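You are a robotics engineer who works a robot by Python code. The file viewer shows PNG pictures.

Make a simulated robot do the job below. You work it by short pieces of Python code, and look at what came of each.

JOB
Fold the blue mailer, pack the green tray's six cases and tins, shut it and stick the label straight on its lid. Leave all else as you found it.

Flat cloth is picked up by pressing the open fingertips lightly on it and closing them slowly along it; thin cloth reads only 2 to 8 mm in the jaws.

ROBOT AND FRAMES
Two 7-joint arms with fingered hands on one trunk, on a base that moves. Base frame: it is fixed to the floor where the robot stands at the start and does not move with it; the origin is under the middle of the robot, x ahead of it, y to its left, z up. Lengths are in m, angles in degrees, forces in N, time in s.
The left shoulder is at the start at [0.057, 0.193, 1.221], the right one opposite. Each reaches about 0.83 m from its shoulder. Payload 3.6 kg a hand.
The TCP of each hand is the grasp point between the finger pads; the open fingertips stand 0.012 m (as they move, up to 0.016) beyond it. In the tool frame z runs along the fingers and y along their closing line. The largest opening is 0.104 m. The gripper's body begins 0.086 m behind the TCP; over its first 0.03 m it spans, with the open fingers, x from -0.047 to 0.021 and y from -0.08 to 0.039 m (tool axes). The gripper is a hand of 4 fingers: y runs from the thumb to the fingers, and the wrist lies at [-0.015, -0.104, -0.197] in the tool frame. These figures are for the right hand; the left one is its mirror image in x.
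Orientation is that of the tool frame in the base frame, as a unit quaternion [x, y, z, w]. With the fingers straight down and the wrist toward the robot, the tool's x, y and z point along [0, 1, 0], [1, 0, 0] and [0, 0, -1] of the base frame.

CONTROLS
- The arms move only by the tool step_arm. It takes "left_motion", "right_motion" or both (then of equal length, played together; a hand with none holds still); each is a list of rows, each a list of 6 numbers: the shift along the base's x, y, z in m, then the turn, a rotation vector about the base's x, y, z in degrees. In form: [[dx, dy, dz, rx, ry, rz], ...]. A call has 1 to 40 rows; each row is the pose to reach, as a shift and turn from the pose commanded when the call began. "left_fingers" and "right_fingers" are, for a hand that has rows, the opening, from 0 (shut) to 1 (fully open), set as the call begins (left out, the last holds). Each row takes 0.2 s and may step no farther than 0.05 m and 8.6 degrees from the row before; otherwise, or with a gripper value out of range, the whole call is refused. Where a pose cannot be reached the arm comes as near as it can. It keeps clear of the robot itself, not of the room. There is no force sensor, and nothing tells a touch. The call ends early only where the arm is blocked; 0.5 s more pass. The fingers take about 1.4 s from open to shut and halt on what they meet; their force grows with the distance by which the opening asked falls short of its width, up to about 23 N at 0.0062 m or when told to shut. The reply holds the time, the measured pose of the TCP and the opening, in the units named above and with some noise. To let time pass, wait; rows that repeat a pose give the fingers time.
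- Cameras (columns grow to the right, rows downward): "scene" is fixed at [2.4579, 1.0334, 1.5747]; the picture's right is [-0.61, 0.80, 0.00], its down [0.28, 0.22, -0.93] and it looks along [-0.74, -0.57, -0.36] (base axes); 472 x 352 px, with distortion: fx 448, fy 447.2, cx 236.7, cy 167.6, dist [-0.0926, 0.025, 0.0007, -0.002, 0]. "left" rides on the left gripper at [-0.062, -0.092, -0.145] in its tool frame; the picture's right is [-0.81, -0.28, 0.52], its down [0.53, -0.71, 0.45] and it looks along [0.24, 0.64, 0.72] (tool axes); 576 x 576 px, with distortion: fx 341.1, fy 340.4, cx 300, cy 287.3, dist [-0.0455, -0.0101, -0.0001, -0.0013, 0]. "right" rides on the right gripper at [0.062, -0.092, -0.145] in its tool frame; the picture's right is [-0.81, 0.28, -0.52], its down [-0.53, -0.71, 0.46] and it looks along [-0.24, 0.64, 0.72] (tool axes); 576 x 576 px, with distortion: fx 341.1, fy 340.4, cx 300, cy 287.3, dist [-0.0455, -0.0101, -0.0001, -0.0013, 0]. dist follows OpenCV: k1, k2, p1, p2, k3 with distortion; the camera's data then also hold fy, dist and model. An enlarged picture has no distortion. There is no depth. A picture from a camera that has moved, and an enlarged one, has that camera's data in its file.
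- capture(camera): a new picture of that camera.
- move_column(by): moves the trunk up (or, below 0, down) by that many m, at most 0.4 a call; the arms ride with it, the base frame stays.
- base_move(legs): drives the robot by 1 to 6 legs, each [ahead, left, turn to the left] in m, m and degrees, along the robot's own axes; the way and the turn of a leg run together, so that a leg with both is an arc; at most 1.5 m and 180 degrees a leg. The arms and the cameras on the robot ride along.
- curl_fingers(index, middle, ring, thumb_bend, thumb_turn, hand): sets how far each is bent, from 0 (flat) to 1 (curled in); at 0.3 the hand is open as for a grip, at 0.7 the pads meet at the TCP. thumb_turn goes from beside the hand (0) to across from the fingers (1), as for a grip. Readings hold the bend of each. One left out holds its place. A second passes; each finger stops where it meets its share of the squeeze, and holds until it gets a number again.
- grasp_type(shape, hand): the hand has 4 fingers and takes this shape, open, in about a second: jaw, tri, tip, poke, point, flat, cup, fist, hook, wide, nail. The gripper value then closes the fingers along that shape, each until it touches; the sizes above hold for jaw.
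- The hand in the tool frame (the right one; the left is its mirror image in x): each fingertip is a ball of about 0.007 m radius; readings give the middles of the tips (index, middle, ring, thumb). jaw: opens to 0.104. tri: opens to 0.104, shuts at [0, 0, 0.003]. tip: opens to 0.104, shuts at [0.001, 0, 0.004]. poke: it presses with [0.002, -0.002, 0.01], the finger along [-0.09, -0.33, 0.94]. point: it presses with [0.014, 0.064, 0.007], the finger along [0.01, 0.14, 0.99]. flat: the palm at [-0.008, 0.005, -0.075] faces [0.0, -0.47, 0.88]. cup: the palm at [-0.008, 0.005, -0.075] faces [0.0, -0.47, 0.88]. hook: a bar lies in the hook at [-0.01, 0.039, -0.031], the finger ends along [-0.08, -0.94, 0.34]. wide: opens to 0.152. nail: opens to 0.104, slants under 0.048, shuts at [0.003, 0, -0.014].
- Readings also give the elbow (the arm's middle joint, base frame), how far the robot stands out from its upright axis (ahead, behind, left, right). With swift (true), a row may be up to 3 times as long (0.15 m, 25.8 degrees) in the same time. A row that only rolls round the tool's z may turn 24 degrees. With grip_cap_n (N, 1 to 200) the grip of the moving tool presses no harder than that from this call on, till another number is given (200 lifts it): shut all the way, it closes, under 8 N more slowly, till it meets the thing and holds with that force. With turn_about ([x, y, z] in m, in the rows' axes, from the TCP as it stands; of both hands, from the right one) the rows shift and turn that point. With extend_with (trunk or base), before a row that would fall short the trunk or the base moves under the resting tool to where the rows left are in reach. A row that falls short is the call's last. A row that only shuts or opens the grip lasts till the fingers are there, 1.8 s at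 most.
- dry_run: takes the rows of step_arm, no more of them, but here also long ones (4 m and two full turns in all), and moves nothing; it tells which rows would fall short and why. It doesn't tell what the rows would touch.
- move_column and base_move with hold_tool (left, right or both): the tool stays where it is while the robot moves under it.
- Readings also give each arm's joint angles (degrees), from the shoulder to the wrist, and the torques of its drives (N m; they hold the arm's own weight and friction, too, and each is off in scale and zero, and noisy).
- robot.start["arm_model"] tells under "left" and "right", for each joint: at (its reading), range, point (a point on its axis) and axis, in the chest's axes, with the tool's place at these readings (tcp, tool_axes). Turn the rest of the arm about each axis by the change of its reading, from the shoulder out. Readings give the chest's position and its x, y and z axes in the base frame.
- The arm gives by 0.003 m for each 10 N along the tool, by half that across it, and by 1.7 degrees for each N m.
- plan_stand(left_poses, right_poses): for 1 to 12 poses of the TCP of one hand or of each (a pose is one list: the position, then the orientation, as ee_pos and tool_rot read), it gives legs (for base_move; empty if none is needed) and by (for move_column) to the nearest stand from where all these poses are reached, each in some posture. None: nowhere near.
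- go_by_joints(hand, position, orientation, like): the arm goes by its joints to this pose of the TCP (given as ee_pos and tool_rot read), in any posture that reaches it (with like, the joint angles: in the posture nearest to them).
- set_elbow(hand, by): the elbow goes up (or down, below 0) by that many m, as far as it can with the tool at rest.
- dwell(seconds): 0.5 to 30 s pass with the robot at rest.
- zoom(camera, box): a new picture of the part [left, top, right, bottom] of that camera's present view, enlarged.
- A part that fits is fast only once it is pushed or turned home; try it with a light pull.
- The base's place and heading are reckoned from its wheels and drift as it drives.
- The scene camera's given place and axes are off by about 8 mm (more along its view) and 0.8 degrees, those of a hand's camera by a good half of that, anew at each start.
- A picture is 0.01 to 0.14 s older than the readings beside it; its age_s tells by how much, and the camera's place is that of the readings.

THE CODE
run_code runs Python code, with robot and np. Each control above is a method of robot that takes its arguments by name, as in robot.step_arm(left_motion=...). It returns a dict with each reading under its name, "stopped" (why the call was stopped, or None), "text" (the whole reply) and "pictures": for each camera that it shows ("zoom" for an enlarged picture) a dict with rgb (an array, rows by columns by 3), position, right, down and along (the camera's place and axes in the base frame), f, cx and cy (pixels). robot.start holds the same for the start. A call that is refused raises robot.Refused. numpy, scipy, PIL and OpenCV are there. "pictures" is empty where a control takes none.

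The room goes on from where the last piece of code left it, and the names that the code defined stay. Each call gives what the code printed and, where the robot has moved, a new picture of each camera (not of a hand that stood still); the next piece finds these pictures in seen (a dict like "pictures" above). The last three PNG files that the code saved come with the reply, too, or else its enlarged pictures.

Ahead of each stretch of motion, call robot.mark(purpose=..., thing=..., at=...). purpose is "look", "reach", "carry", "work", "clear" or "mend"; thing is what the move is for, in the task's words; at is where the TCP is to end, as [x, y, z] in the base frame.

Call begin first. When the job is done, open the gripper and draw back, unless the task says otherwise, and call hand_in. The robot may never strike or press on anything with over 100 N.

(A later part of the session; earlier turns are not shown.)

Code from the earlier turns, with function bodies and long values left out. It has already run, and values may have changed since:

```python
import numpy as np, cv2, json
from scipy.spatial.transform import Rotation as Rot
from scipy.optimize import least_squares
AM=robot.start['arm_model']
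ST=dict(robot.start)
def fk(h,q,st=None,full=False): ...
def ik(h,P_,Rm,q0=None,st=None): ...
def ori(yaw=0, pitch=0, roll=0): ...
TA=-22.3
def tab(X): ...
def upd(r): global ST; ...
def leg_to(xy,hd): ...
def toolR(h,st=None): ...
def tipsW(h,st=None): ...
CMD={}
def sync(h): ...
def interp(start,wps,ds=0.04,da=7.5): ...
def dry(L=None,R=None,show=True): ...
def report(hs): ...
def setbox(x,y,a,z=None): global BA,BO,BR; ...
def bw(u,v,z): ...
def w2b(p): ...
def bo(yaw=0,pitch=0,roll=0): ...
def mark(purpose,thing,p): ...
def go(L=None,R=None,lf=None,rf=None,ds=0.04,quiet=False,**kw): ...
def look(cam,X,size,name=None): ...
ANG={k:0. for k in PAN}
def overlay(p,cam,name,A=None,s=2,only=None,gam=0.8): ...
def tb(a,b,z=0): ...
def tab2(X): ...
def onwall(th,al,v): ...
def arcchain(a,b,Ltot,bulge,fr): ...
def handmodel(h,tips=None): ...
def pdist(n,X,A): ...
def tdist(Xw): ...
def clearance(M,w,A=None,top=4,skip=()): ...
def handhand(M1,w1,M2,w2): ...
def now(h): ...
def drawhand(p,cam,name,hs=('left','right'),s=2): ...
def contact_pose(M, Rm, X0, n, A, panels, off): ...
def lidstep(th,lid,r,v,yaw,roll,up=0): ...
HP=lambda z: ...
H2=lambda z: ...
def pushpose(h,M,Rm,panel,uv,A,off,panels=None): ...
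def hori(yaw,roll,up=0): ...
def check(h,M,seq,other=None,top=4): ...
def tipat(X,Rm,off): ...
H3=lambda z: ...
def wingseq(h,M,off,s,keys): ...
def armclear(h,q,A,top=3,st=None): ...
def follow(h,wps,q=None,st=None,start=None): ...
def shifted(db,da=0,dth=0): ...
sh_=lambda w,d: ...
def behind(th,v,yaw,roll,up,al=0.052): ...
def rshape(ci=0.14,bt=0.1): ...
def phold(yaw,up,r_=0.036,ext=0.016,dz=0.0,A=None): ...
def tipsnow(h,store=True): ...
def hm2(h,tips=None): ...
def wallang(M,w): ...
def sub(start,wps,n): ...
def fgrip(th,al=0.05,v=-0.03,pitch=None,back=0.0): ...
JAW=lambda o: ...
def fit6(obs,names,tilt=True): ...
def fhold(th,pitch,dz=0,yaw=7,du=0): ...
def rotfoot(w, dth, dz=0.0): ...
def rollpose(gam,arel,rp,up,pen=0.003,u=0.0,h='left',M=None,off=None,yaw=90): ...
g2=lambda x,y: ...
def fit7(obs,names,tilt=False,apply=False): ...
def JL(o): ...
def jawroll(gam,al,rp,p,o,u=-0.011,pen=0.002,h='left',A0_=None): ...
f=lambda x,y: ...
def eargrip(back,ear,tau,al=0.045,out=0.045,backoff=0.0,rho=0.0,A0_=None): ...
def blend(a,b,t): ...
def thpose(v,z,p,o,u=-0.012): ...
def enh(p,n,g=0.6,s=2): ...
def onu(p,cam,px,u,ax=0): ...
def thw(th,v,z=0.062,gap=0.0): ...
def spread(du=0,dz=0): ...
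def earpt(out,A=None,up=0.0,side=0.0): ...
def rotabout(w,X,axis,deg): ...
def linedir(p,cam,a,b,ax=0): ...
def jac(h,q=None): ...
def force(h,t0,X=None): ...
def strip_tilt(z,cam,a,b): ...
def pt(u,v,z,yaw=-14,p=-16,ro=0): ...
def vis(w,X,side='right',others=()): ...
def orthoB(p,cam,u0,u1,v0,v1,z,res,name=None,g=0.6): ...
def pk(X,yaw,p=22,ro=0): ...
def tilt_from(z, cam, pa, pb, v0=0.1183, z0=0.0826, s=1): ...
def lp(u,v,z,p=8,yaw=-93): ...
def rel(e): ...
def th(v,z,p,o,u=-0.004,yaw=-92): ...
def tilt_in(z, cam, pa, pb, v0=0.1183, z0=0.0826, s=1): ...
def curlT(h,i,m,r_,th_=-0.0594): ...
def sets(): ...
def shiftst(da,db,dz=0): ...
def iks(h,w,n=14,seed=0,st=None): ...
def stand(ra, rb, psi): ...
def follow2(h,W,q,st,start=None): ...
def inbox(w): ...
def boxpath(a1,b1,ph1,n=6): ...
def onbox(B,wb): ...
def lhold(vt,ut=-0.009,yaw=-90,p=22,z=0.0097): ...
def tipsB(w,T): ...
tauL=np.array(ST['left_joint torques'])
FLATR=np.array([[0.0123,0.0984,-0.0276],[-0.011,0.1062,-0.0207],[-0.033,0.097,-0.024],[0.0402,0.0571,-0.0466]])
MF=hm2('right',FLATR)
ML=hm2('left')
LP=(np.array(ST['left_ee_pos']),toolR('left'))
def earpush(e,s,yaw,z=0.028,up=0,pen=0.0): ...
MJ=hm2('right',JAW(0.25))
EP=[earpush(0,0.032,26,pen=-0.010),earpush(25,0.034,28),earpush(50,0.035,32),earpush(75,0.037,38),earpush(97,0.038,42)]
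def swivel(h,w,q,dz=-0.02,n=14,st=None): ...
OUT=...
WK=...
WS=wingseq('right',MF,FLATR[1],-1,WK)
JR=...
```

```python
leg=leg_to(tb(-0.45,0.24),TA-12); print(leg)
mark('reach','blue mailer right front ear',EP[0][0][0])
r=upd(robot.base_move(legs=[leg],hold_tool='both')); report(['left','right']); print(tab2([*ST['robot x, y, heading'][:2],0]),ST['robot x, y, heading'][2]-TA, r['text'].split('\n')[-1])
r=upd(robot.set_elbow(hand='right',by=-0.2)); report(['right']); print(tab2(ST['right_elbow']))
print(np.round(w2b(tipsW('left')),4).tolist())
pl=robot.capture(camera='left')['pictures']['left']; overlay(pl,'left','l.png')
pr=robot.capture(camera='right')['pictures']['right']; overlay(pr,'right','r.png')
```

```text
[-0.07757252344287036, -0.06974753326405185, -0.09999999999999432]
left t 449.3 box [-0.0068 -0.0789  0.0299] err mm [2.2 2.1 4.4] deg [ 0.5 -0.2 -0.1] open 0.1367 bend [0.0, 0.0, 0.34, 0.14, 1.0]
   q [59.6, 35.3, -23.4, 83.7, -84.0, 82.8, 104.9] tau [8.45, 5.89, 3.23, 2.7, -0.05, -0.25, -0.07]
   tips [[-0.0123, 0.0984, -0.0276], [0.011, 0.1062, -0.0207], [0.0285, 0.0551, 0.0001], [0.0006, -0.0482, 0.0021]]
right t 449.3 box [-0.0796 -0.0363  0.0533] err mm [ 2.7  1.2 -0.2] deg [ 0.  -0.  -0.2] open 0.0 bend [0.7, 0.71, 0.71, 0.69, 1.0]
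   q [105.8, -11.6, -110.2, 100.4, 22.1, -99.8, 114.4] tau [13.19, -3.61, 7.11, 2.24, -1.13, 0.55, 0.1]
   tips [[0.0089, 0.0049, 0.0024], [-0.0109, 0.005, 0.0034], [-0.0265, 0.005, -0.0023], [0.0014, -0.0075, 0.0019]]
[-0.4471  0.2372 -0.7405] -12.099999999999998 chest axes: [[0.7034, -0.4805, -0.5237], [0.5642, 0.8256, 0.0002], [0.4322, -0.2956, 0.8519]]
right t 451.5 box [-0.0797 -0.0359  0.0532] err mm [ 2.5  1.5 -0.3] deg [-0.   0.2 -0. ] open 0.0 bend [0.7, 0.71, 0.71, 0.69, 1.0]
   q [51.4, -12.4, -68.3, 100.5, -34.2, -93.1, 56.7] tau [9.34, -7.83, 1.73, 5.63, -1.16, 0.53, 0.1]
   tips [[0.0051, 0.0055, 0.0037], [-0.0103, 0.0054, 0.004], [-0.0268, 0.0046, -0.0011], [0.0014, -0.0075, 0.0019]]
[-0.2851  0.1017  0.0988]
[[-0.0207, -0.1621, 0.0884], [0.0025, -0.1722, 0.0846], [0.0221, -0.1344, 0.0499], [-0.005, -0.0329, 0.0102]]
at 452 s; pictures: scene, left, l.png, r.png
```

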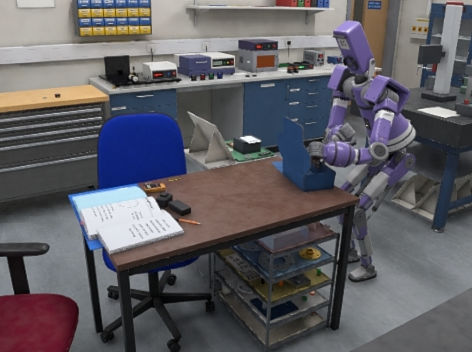

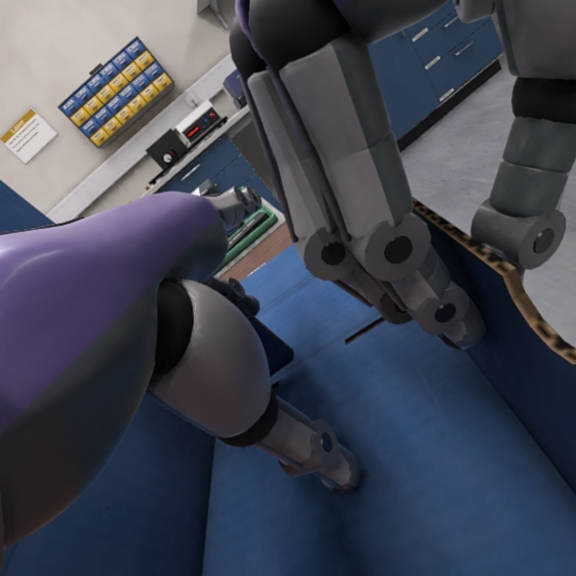

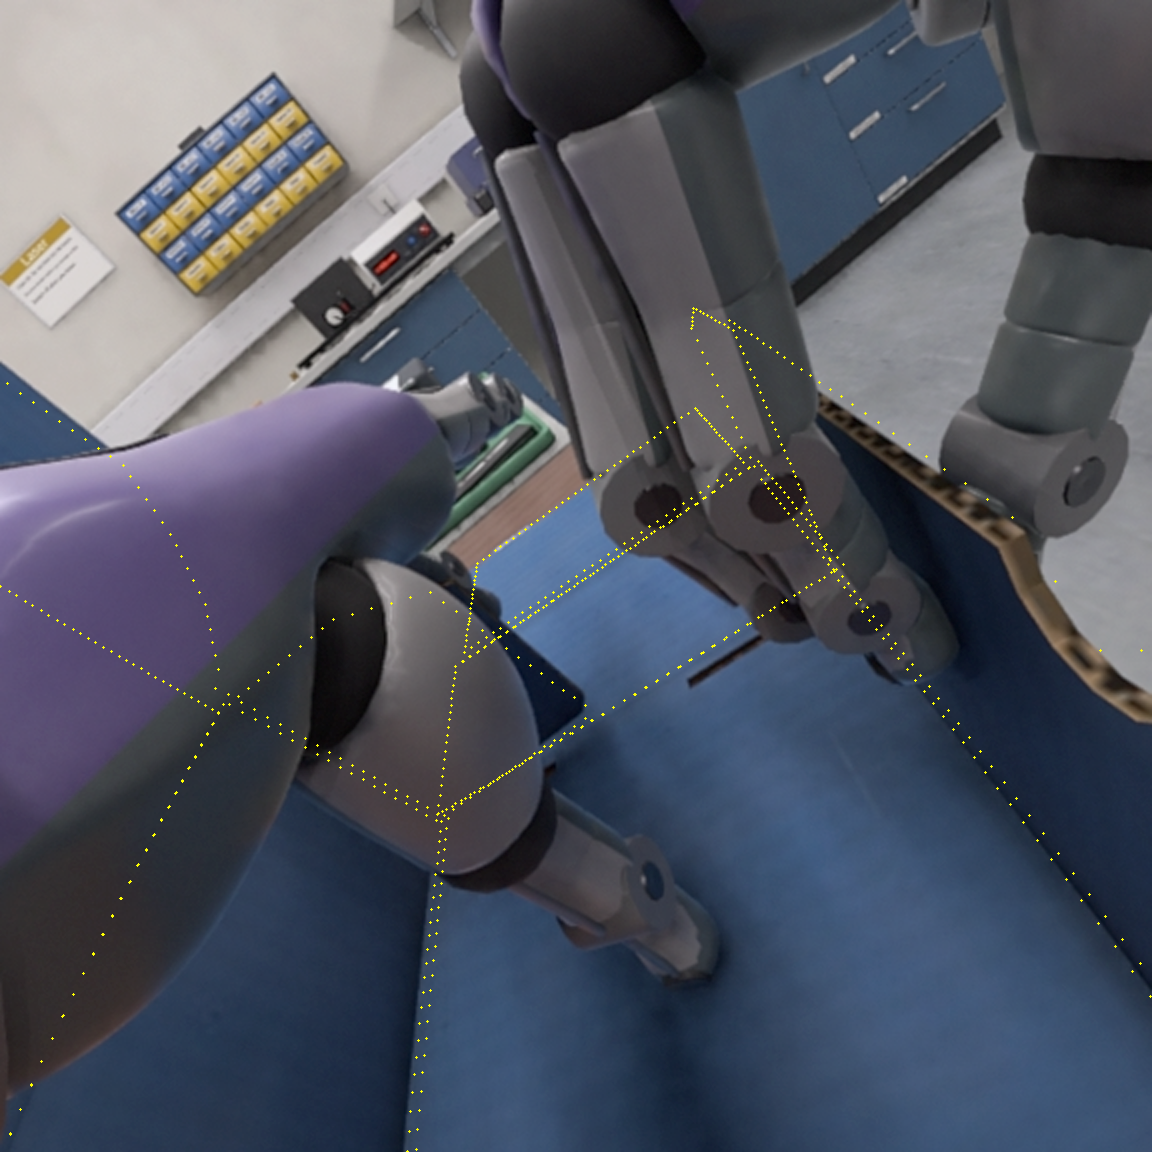

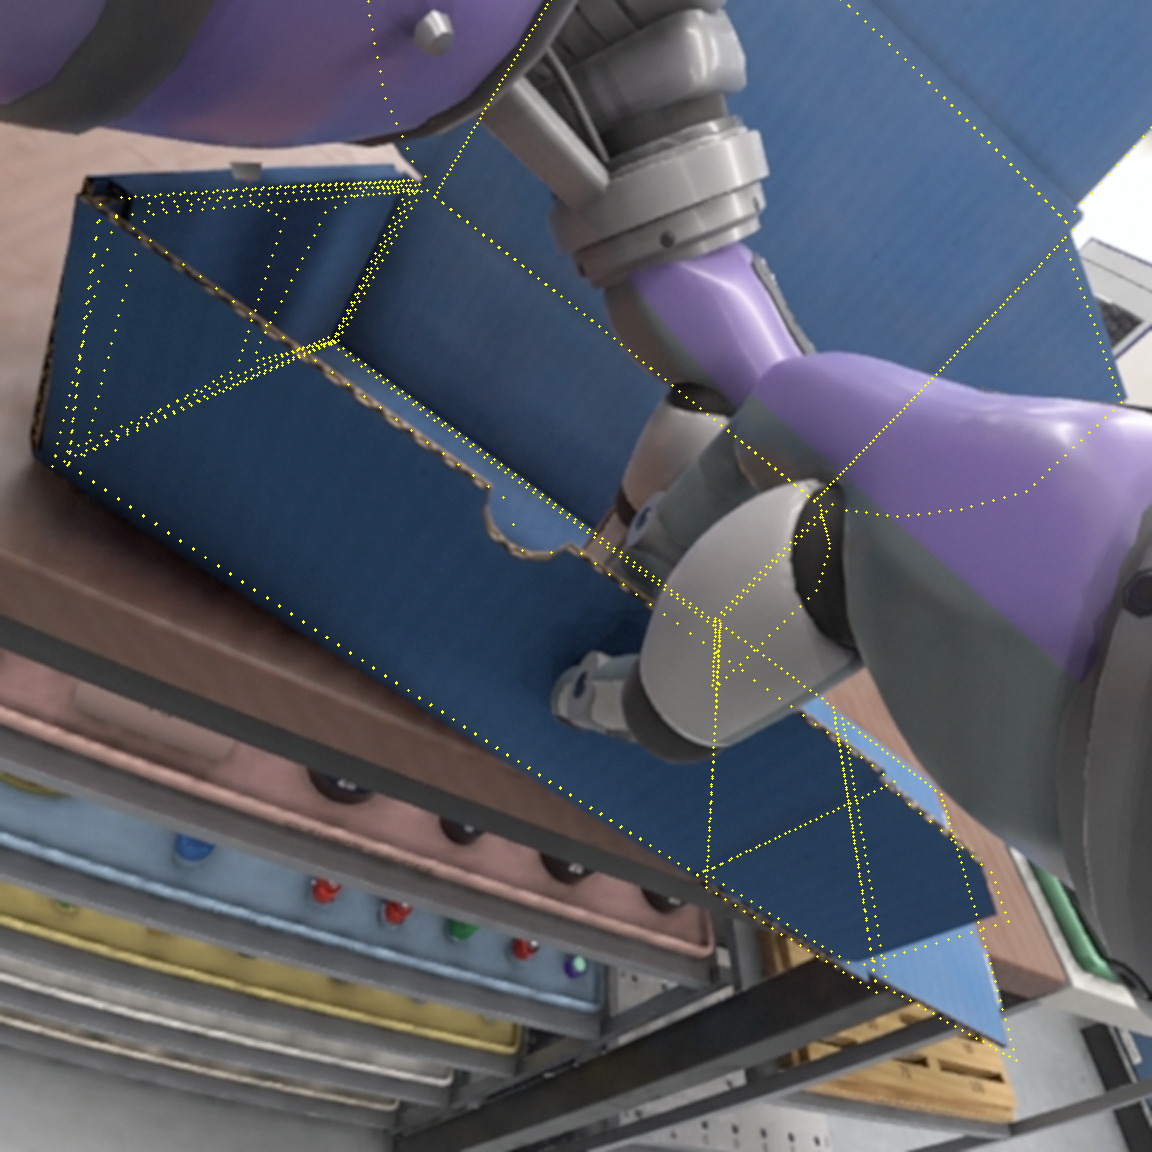

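```python
CMD['right']=(CMD['right'][0]+BR@np.array([0.0025,0.0014,0]),CMD['right'][1]); CMD['left']=(CMD['left'][0]+BR@np.array([0.0025,0.0014,0]),CMD['left'][1])
setbox(*bw(0.0015,0.002,0)[:2],BA+0.7)
LP=(np.array(ST['left_ee_pos']),toolR('left')); ML=hm2('left')
OUT=[(bw(-0.087,-0.045,0.085),bo(3,20)),(bw(-0.098,-0.07,0.107),bo(10,23)),(bw(-0.13,-0.14,0.092),bo(22,26)),(bw(-0.162,-0.175,0.03),bo(26,28)),sh_(EP[0][0],(-0.008,-0.003,0.012))]
for w in interp(CMD['right'],OUT,0.03): print(np.round(w2b(w[0]),3),clearance(MJ,w,ANG,1),handhand(ML,LP,MJ,w))
t=dry(R=OUT+[w for w,_ in EP])
if t.startswith('every'):
    go(R=[sh_(CMD['right'],(-0.003,0,0))],rf=0.22,quiet=True)
    go(R=[OUT[0]+(0.016,),OUT[1]+(0.02,)]+[w+(0.035,) for w in OUT[2:]])
    upd(robot.grasp_type(shape='flat',hand='right')); print(ST['right_fingertips'],ST['right_bend'])
    pl=robot.capture(camera='left')['pictures']['left']; overlay(pl,'left','l.png')
    pr=robot.capture(camera='right')['pictures']['right']; overlay(pr,'right','r.png')
```

```text
[-0.084 -0.041  0.069] [(11.4, 'front', 'indexT')] (8, 'palm', 'ring4')
[-0.087 -0.045  0.085] [(11.1, 'front', 'indexT')] (11, 'palm', 'middle5')
[-0.092 -0.057  0.096] [(13.4, 'front', 'indexT')] (19, 'palm', 'ring6')
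[-0.098 -0.07   0.107] [(22.0, 'front', 'indexT')] (27, 'palm', 'middle6')
[-0.109 -0.093  0.102] [(16.5, 'front', 'middleT')] (37, 'index3', 'ring6')
[-0.119 -0.117  0.097] [(15.2, 'front', 'middleT')] (45, 'index5', 'ring6')
[-0.13  -0.14   0.092] [(20.9, 'efR', 'middleT')] (55, 'index6', 'ring6')
[-0.141 -0.152  0.071] [(15.3, 'efR', 'ring7')] (63, 'index7', 'ring6')
[-0.151 -0.163  0.051] [(20.1, 'efR', 'ring6')] (74, 'indexT', 'ring5')
[-0.162 -0.175  0.03 ] [(29.8, 'efR', 'ring5')] (88, 'indexT', 'ring5')
[-0.171 -0.181  0.009] [(41.1, 'efR', 'ring5')] (103, 'indexT', 'ring4')
[-0.181 -0.187 -0.013] [(54.1, 'efR', 'ring5')] (120, 'indexT', 'ring4')
[-0.19  -0.194 -0.034] [(65.5, 'owR', 'ring5')] (139, 'indexT', 'ring4')
every row is in reach
right t 456.5 box [-0.1891 -0.1924 -0.0344] err mm [ 0.9  1.2 -0.3] deg [-0.   0.  -0.2] open 0.024 bend [0.61, 0.61, 0.62, 0.61, 1.0]
   q [46.1, 36.6, -89.7, 126.7, -47.8, -66.4, 78.0] tau [5.3, 0.49, 2.26, 6.26, -0.88, 0.15, -0.02]
   tips [[0.0061, 0.0189, 0.0041], [-0.0112, 0.0193, 0.004], [-0.0279, 0.0184, -0.0003], [0.0005, -0.0194, 0.0036]]
[[0.0108, 0.0916, -0.0202], [-0.0096, 0.101, -0.0139], [-0.0317, 0.0939, -0.0196], [0.0461, 0.0542, -0.0453]] [0.05, 0.04, 0.04, 0.33, 0.14]
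at 458 s; pictures: scene, right, l.png, r.png
```

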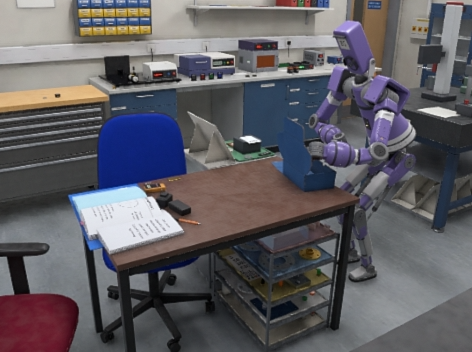

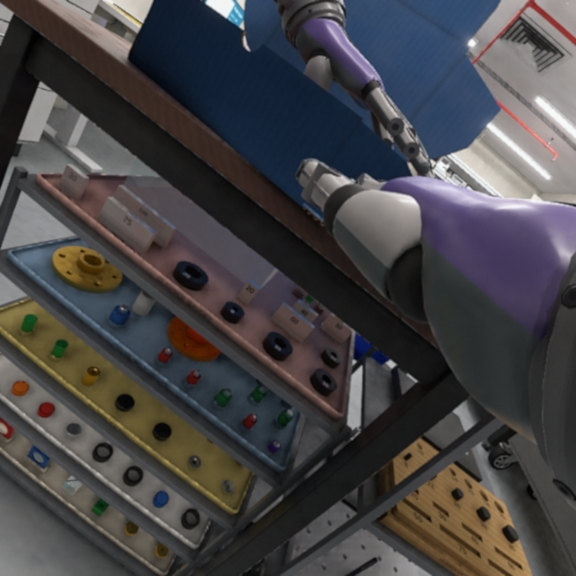

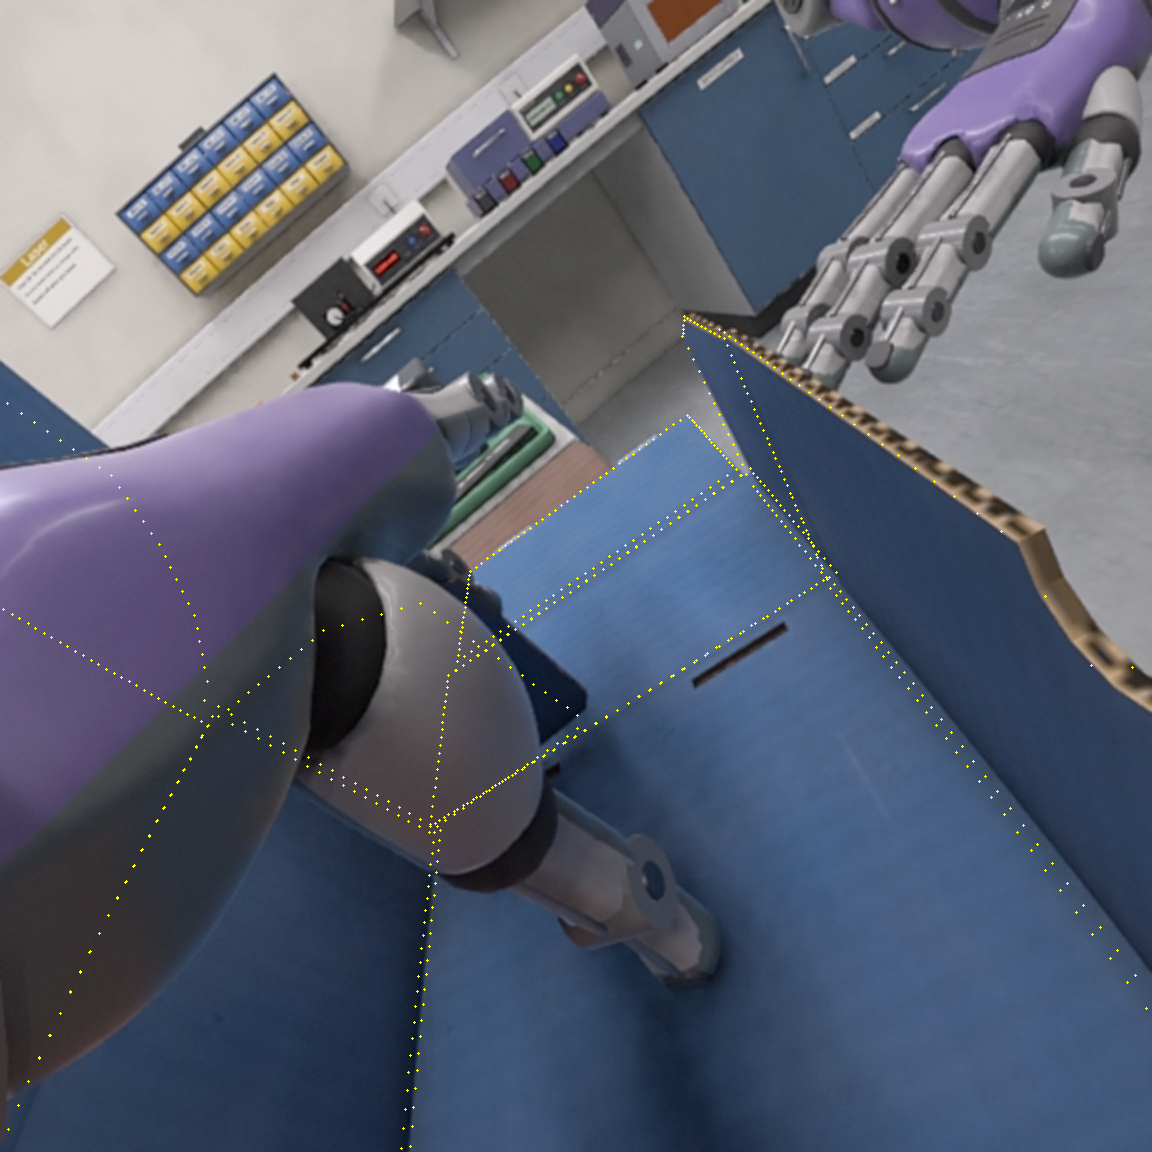

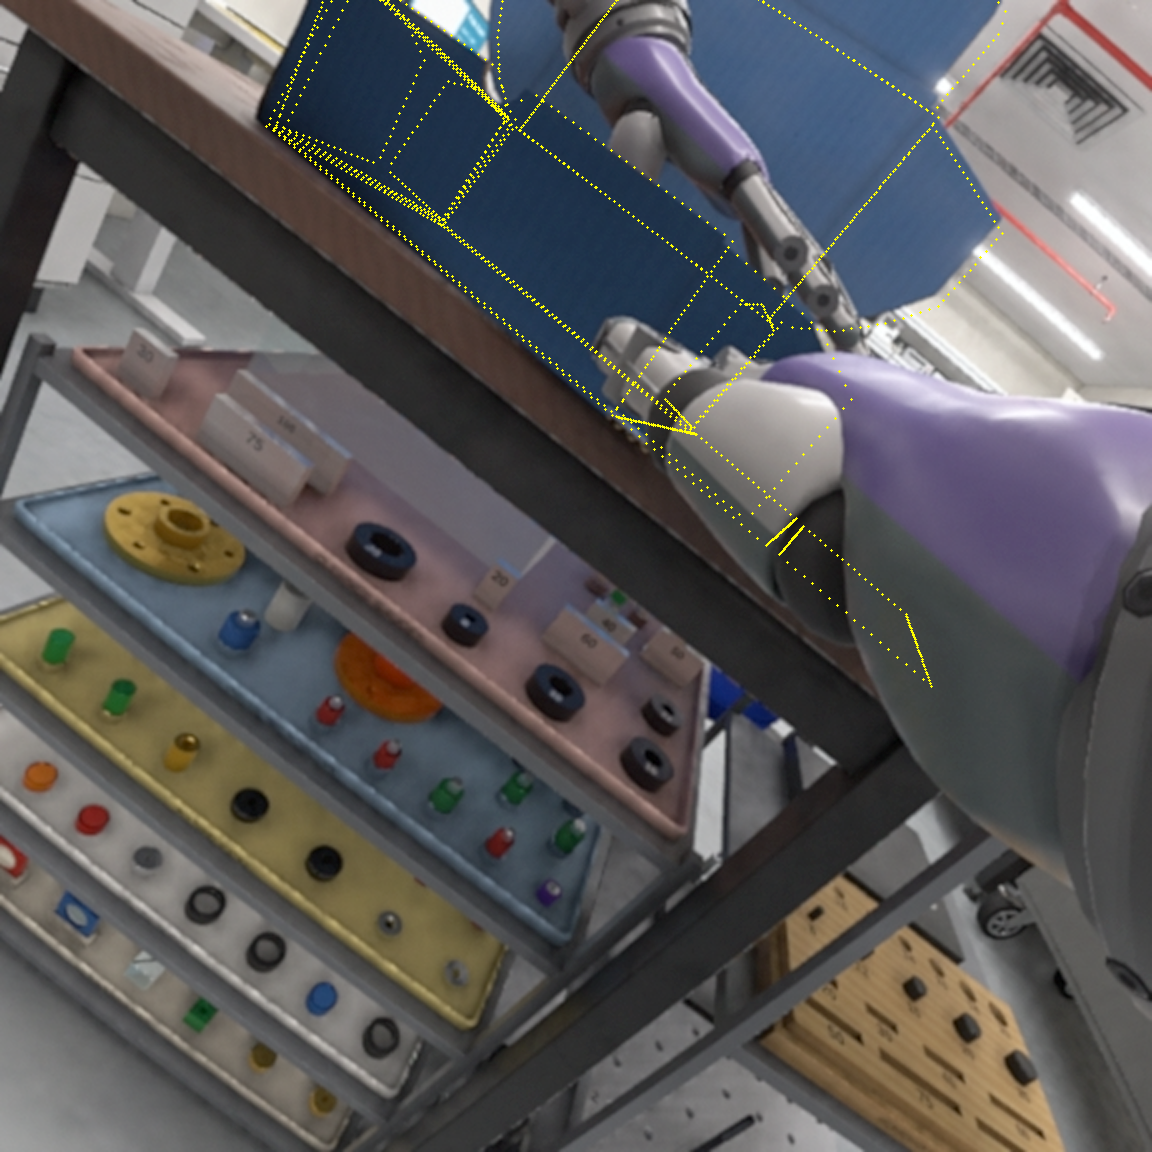

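```python
EP=[earpush(0,0.032,26,pen=-0.006),earpush(25,0.034,28),earpush(50,0.035,32),earpush(75,0.037,38),earpush(97,0.038,42)]
LY=rotabout(CMD['left'],tipsW('left')[3],[0,0,1],-1.2)
mark('work','blue mailer right front ear',EP[-1][0][0])
go(R=[w+(0.014,) for w,_ in EP],L=[LY])
ANG.update(efR=97,ebR=90)
print(np.round(w2b(tipsW('left')),4).tolist(),np.round(w2b(tipsW('right')),4).tolist())
pl=robot.capture(camera='left')['pictures']['left']; overlay(pl,'left','l.png')
pr=robot.capture(camera='right')['pictures']['right']; overlay(pr,'right','r.png')
```

```text
left t 460.8 box [-0.0112 -0.0792  0.0294] err mm [-1.2  2.3  3.9] deg [ 0.6 -0.3  0. ] open 0.1369 bend [0.0, 0.0, 0.31, 0.15, 1.0]
   q [59.9, 35.3, -23.7, 83.5, -83.8, 83.5, 104.3] tau [10.99, 5.81, 4.8, 3.82, 0.83, -0.19, 0.02]
   tips [[-0.0123, 0.0984, -0.0276], [0.011, 0.1062, -0.0207], [0.0279, 0.0579, -0.0005], [0.0015, -0.0505, 0.0026]]
right t 460.8 box [-0.088  -0.177  -0.0375] err mm [-0.5  0.8 -1.1] deg [ 0.1  0.1 -0.3] open 0.0001 bend [0.0, 0.0, 0.0, 0.7, 0.0]
   q [65.9, 38.9, -88.0, 115.2, -26.3, -39.0, 74.7] tau [10.29, 1.27, 5.04, 5.27, -0.61, 0.28, 0.04]
   tips [[0.0119, 0.0961, -0.024], [-0.011, 0.106, -0.0189], [-0.0333, 0.0971, -0.0234], [0.0405, 0.0566, -0.0464]]
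[[-0.0279, -0.1621, 0.0881], [-0.0051, -0.1729, 0.0843], [0.0139, -0.135, 0.0492], [-0.0073, -0.0326, 0.0102]] [[-0.0408, -0.1192, 0.0288], [-0.0173, -0.1289, 0.0289], [-0.0099, -0.1522, 0.0286], [-0.0937, -0.1281, 0.0302]]
at 461 s; pictures: scene, right, l.png, r.png
```

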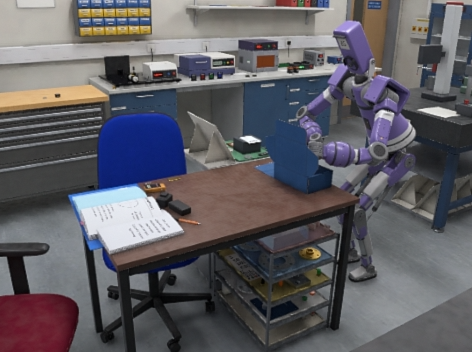

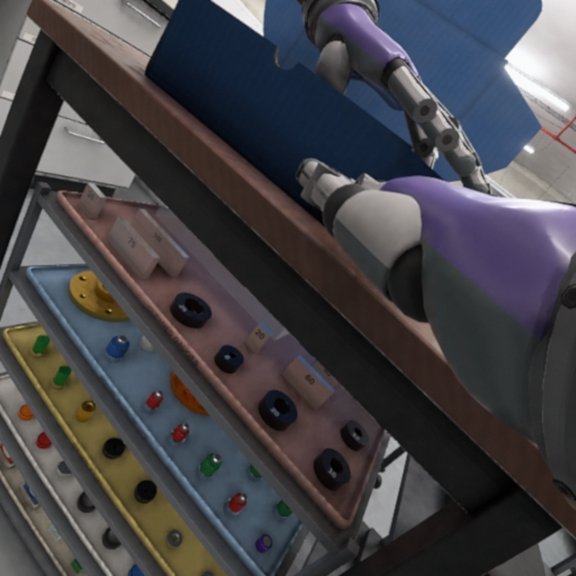

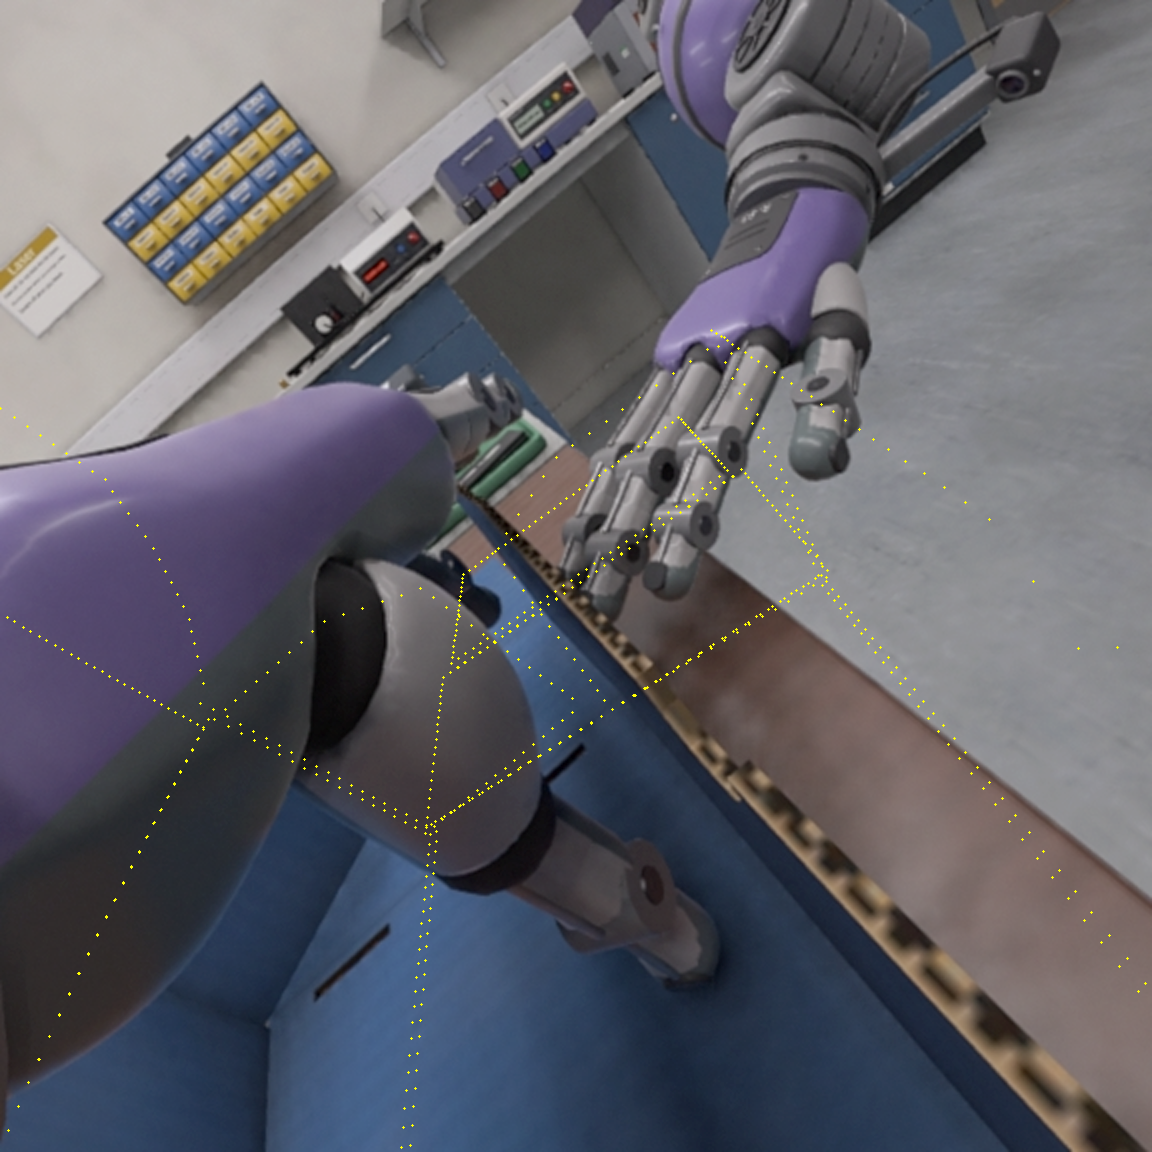

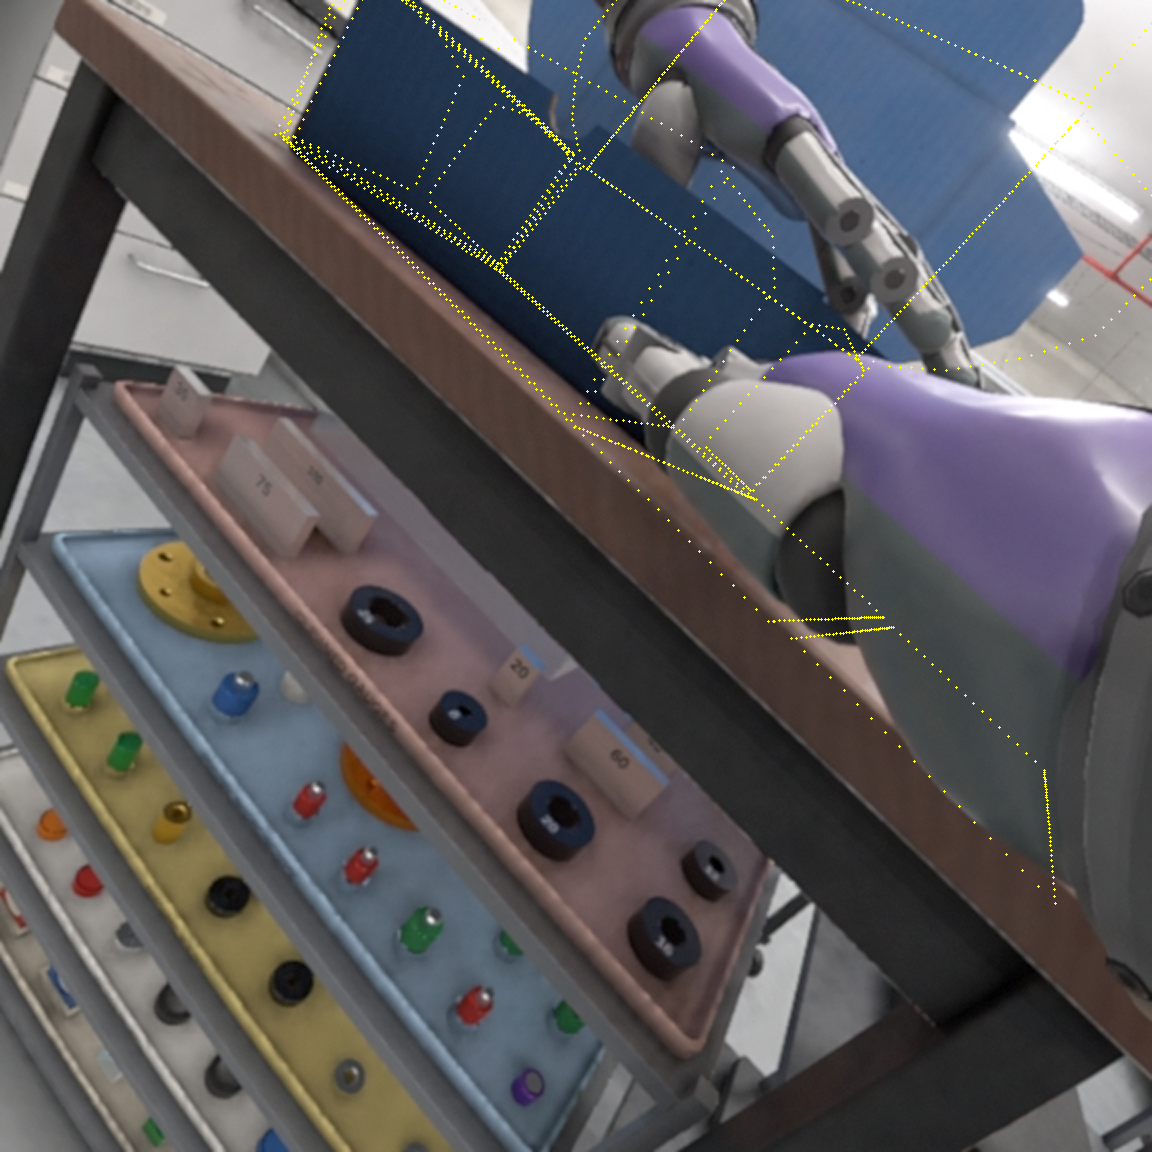

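```python
print(force('left',tauL,tipsW('left')[3]))
ps=look('scene',bw(0.03,-0.05,0.08),110,'s0.png')
enh(pl,'l0.png',0.6)
BOX1=(BO.copy(),BA)
obs=[(pl,'left','base',(0.0757,-0.1153,0.0027),f(268,1023)),(pl,'left','base',(0.0265,-0.1118,0.0027),f(388,929)),(pl,'left','base',(0.0547,-0.1118,0.0027),f(314,996)),(pl,'left','base',(-0.0547,-0.1118,0.0027),f(583,748)),(pr,'right','owL',(-0.078,0.1183,0),f(290,146)),(pr,'right','front',(-0.1577,0.011),f(552,93)),(pr,'right','front',(-0.1577,-0.011),f(602,128))]
setbox(*bw(0.03,0,0)[:2],BA+15)
fit7(obs,['front'],apply=True)
overlay(pl,'left','l.png',dict(ANG,efR=10,ebR=55)); overlay(ps,'scene','s.png',dict(ANG,efR=10,ebR=55))
```

```text
[1.2 2.3 3.7]
{'front': 83.5} pose [ 6.8 11.1  1.8] res [1, 1, -1, 1, 3, -2, -1, 1, 0, 1, 3, 0, 0, -2]
table [0.1232 0.3582 0.    ] 5.7
at 461 s; pictures: l0.png, l.png, s.png
```

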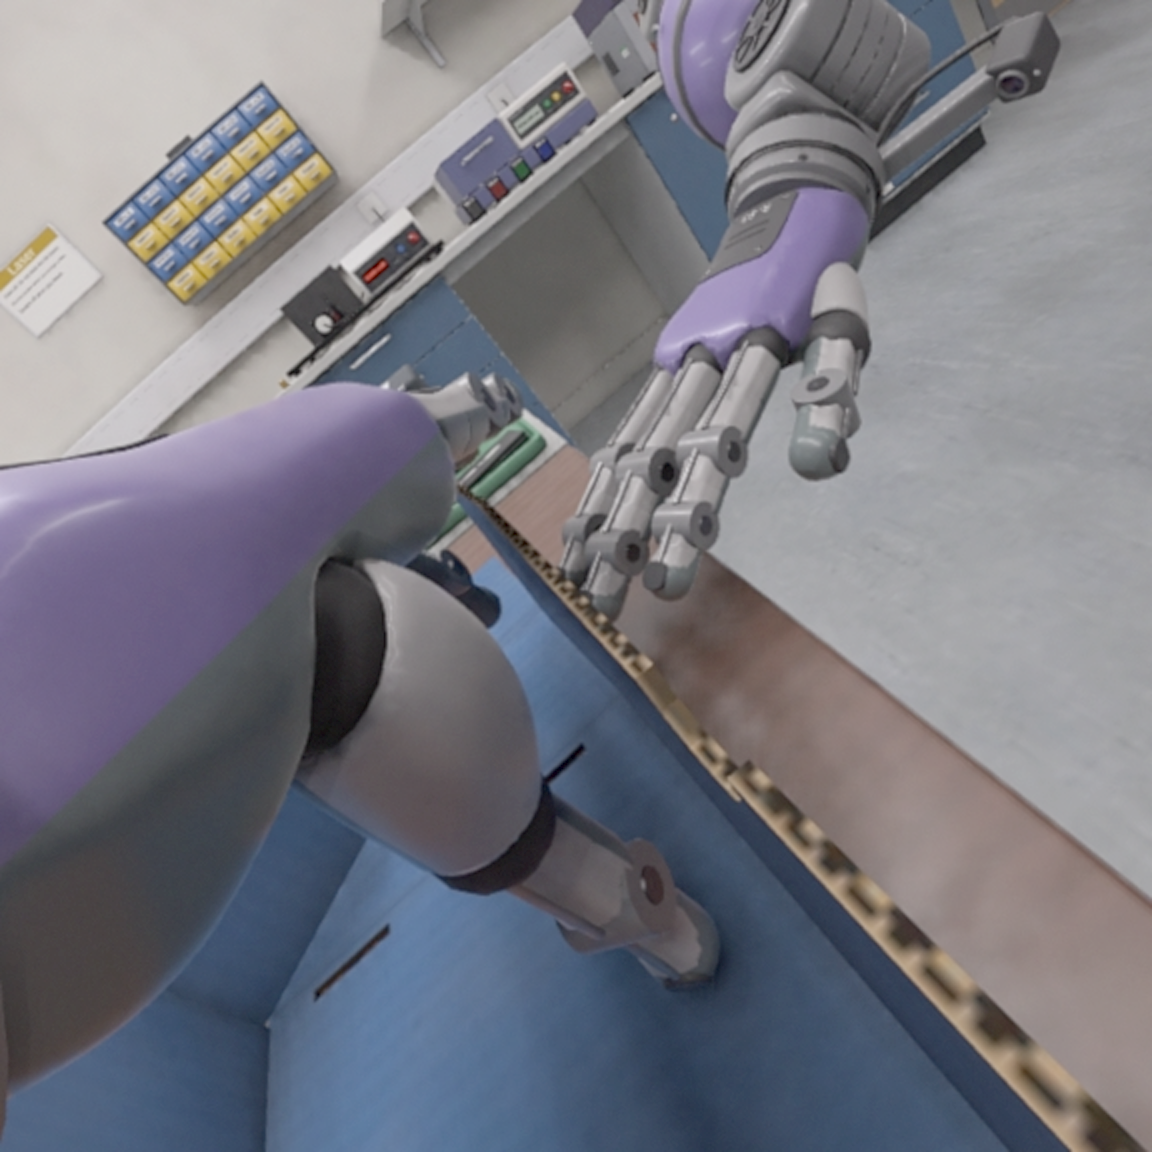

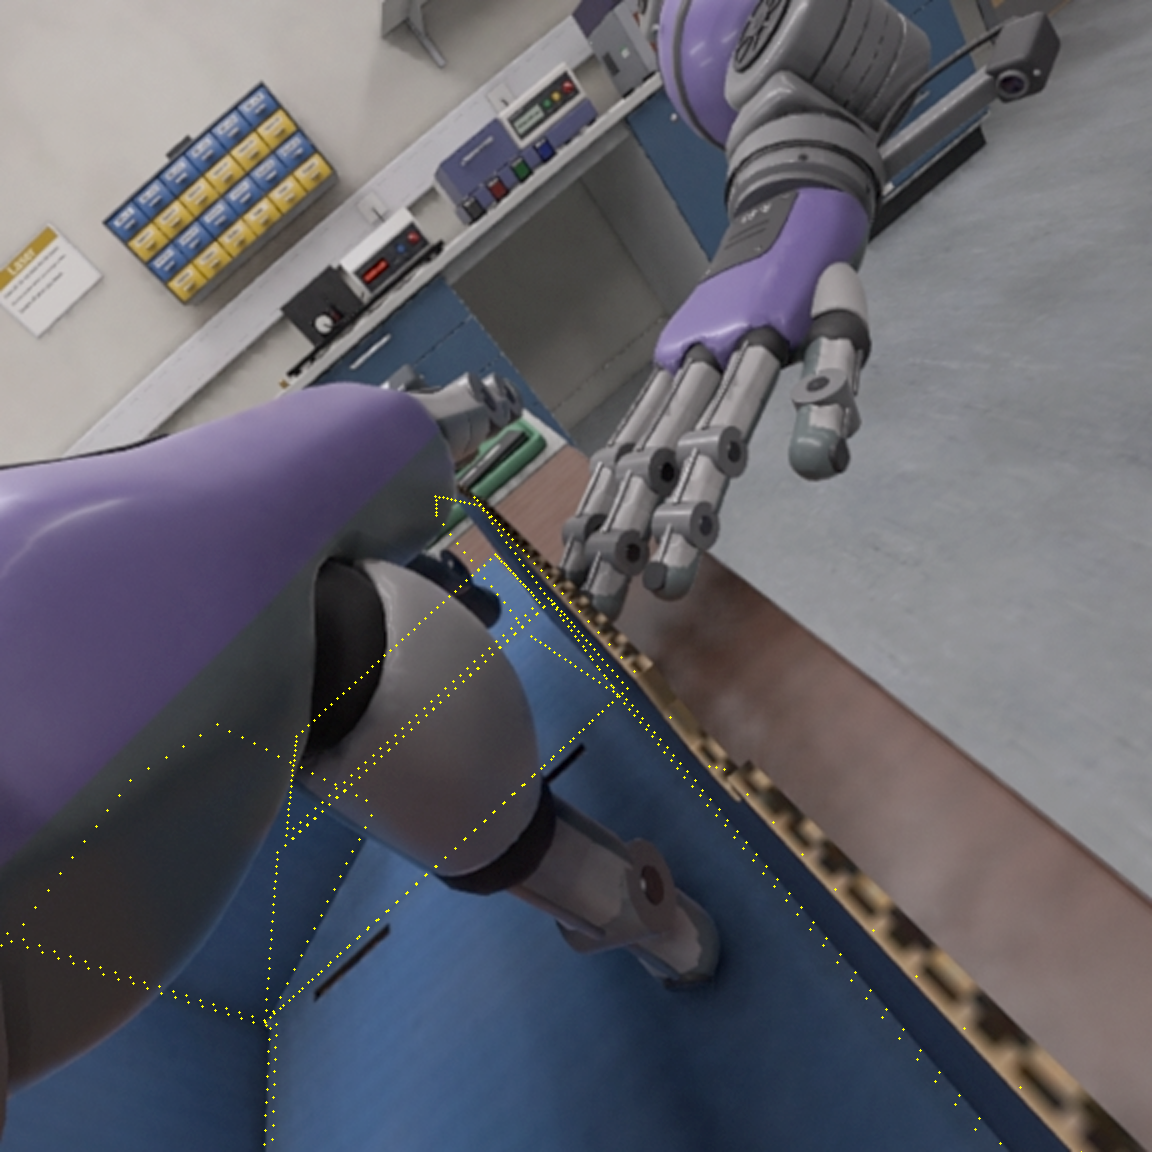

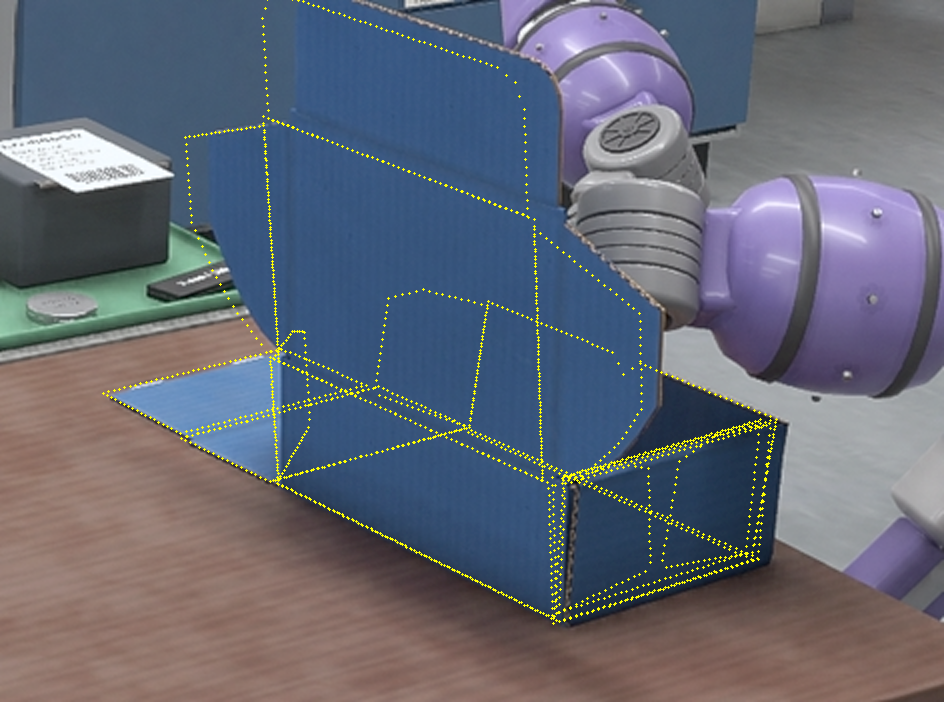

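```python
ANG.update(efR=2,ebR=55,back=84,lid=4)
sync('left'); ML=hm2('left'); TL1=np.array(ST['left_fingertips']); TH_=TL1[3].copy()
print(np.round(w2b(tipsW('left')),4).tolist(),np.round(w2b(tipsW('right')),4).tolist(),np.round(np.degrees(Rot.from_matrix(BR.T@toolR('left')@ori(0,20).T).as_rotvec()),1))
def part(M,pre): 
    k=[i for i,n in enumerate(M[0]) if n.startswith(pre)]; return ([M[0][i] for i in k],M[1][k],M[2][k])
def gaps(w): return [clearance(part(ML,p),w,ANG,1,skip=('base','owR','stR','iwR'))[0] if p!='thumb' else [c for c in clearance(part(ML,p),w,ANG,3) if c[1]=='front'][0] for p in('thumb','ring','index','middle','palm')]
print(gaps(CMD['left']))
for ut,yaw in[(-0.062,-107),(-0.064,-106),(-0.064,-105),(-0.063,-104)]:
    w=lhold(-0.03,ut,yaw,20,0.016); print(ut,yaw,gaps(w))
```

```text
[[-0.1095, -0.1493, 0.0881], [-0.0908, -0.1662, 0.0843], [-0.0617, -0.1354, 0.0492], [-0.0523, -0.0313, 0.0102]] [[-0.1095, -0.1045, 0.0288], [-0.0897, -0.1206, 0.0289], [-0.0894, -0.145, 0.0286], [-0.1627, -0.0977, 0.0302]] [   0.8    0.1 -109.6]
[(10.9, 'front', 'thumb1'), (9.5, 'efR', 'ring7'), (16.3, 'front', 'index0'), (3.1, 'efR', 'middleT'), (15.3, 'front', 'palm')]
-0.062 -107 [(3.0, 'front', 'thumb2'), (6.0, 'efR', 'ring7'), (22.4, 'front', 'index0'), (10.3, 'efR', 'middleT'), (20.4, 'front', 'palm')]
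-0.064 -106 [(0.8, 'front', 'thumb2'), (5.8, 'efR', 'ring7'), (22.6, 'front', 'index0'), (10.2, 'efR', 'middleT'), (20.3, 'front', 'palm')]
-0.064 -105 [(0.7, 'front', 'thumb2'), (7.6, 'efR', 'ring7'), (22.5, 'front', 'index0'), (9.2, 'efR', 'middleT'), (20.3, 'front', 'palm')]
-0.063 -104 [(1.5, 'front', 'thumb2'), (10.4, 'efR', 'ring7'), (21.8, 'efR', 'indexT'), (8.2, 'efR', 'middleT'), (20.4, 'front', 'palm')]
at 461 s; pictures: none, as the robot has not moved
```

```python
BOX2=(BO.copy(),BA)
LB=inbox(sh_(CMD['left'],(-0.010,0,0.005)))
BP=boxpath(0.083,0.35,-12,4); LD=[sh_(CMD['left'],(-0.004,0,0.005))]+[onbox(B,LB) for B in BP]
setbox(*BP[-1][0][:2],BP[-1][1]); ANG['efR']=0
E0=earpush(0,0.032,26,pen=-0.016)[0]; setbox(*BOX2[0][:2],BOX2[1])
c=CMD['right']; RD=[(c[0]+(E0[0]-c[0])*t,blend(c[1],E0[1],t)) for t in(0.25,0.5,0.72,0.9,1.0)]
for B,r_,l in zip([(BO,BA)]+BP,RD,LD):
    setbox(*B[0][:2],B[1]); print(clearance(MF,r_,ANG,2),clearance(ML,l,ANG,2),handhand(ML,l,MF,r_))
setbox(*BOX2[0][:2],BOX2[1])
t=dry(L=LD,R=RD)
if t.startswith('every'):
    mark('mend','blue mailer',LD[-1][0])
    go(L=sub(CMD['left'],LD,3),R=sub(CMD['right'],RD,3))
    setbox(*BP[-1][0][:2],BP[-1][1])
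    pl=robot.capture(camera='left')['pictures']['left']; overlay(pl,'left','l.png')
    pr=robot.capture(camera='right')['pictures']['right']; overlay(pr,'right','r.png')
```

```text
[(20.9, 'table', 'ringT'), (26.8, 'efR', 'middleT')] [(5.2, 'base', 'thumbT'), (6.9, 'efR', 'ring7')] (39, 'indexT', 'ring6')
[(19.1, 'table', 'ringT'), (31.4, 'efR', 'middleT')] [(0.9, 'efR', 'ring7'), (2.5, 'front', 'thumb2')] (41, 'ringT', 'middleT')
[(29.7, 'table', 'middleT'), (32.5, 'efR', 'middleT')] [(0.9, 'efR', 'ring7'), (2.5, 'front', 'thumb2')] (43, 'ringT', 'middleT')
[(28.9, 'efR', 'middleT'), (35.2, 'owR', 'ringT')] [(0.9, 'efR', 'ring7'), (2.5, 'front', 'thumb2')] (44, 'ringT', 'middleT')
[(16.1, 'efR', 'ringT'), (23.2, 'owR', 'ringT')] [(0.9, 'efR', 'ring7'), (2.5, 'front', 'thumb2')] (40, 'ringT', 'middleT')
every row is in reach
left t 464.3 box [-0.1396 -0.0528  0.035 ] err mm [-0.3 -1.5  0.6] deg [-0.3  0.1 -0.4] open 0.1369 bend [0.0, 0.0, 0.31, 0.15, 1.0]
   q [57.0, 39.0, -26.3, 91.3, -78.2, 93.3, 97.6] tau [9.45, 5.93, 5.39, 3.56, 0.89, -0.02, 0.04]
   tips [[-0.0123, 0.0984, -0.0276], [0.011, 0.1062, -0.0207], [0.0279, 0.0579, -0.0005], [0.0015, -0.0505, 0.0026]]
right t 464.3 box [-0.2756 -0.1303 -0.0483] err mm [-1.6 -0.3 -2. ] deg [ 0.1  0.  -0. ] open 0.0001 bend [0.0, 0.0, 0.0, 0.7, 0.0]
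   q [44.9, 36.0, -89.5, 123.9, -49.6, -64.8, 80.0] tau [4.9, 1.32, 2.28, 6.37, -0.9, 0.12, 0.0]
   tips [[0.0119, 0.0961, -0.024], [-0.011, 0.106, -0.0189], [-0.0333, 0.0971, -0.0234], [0.0405, 0.0566, -0.0464]]
at 464 s; pictures: scene, right, left, l.png, r.png
```

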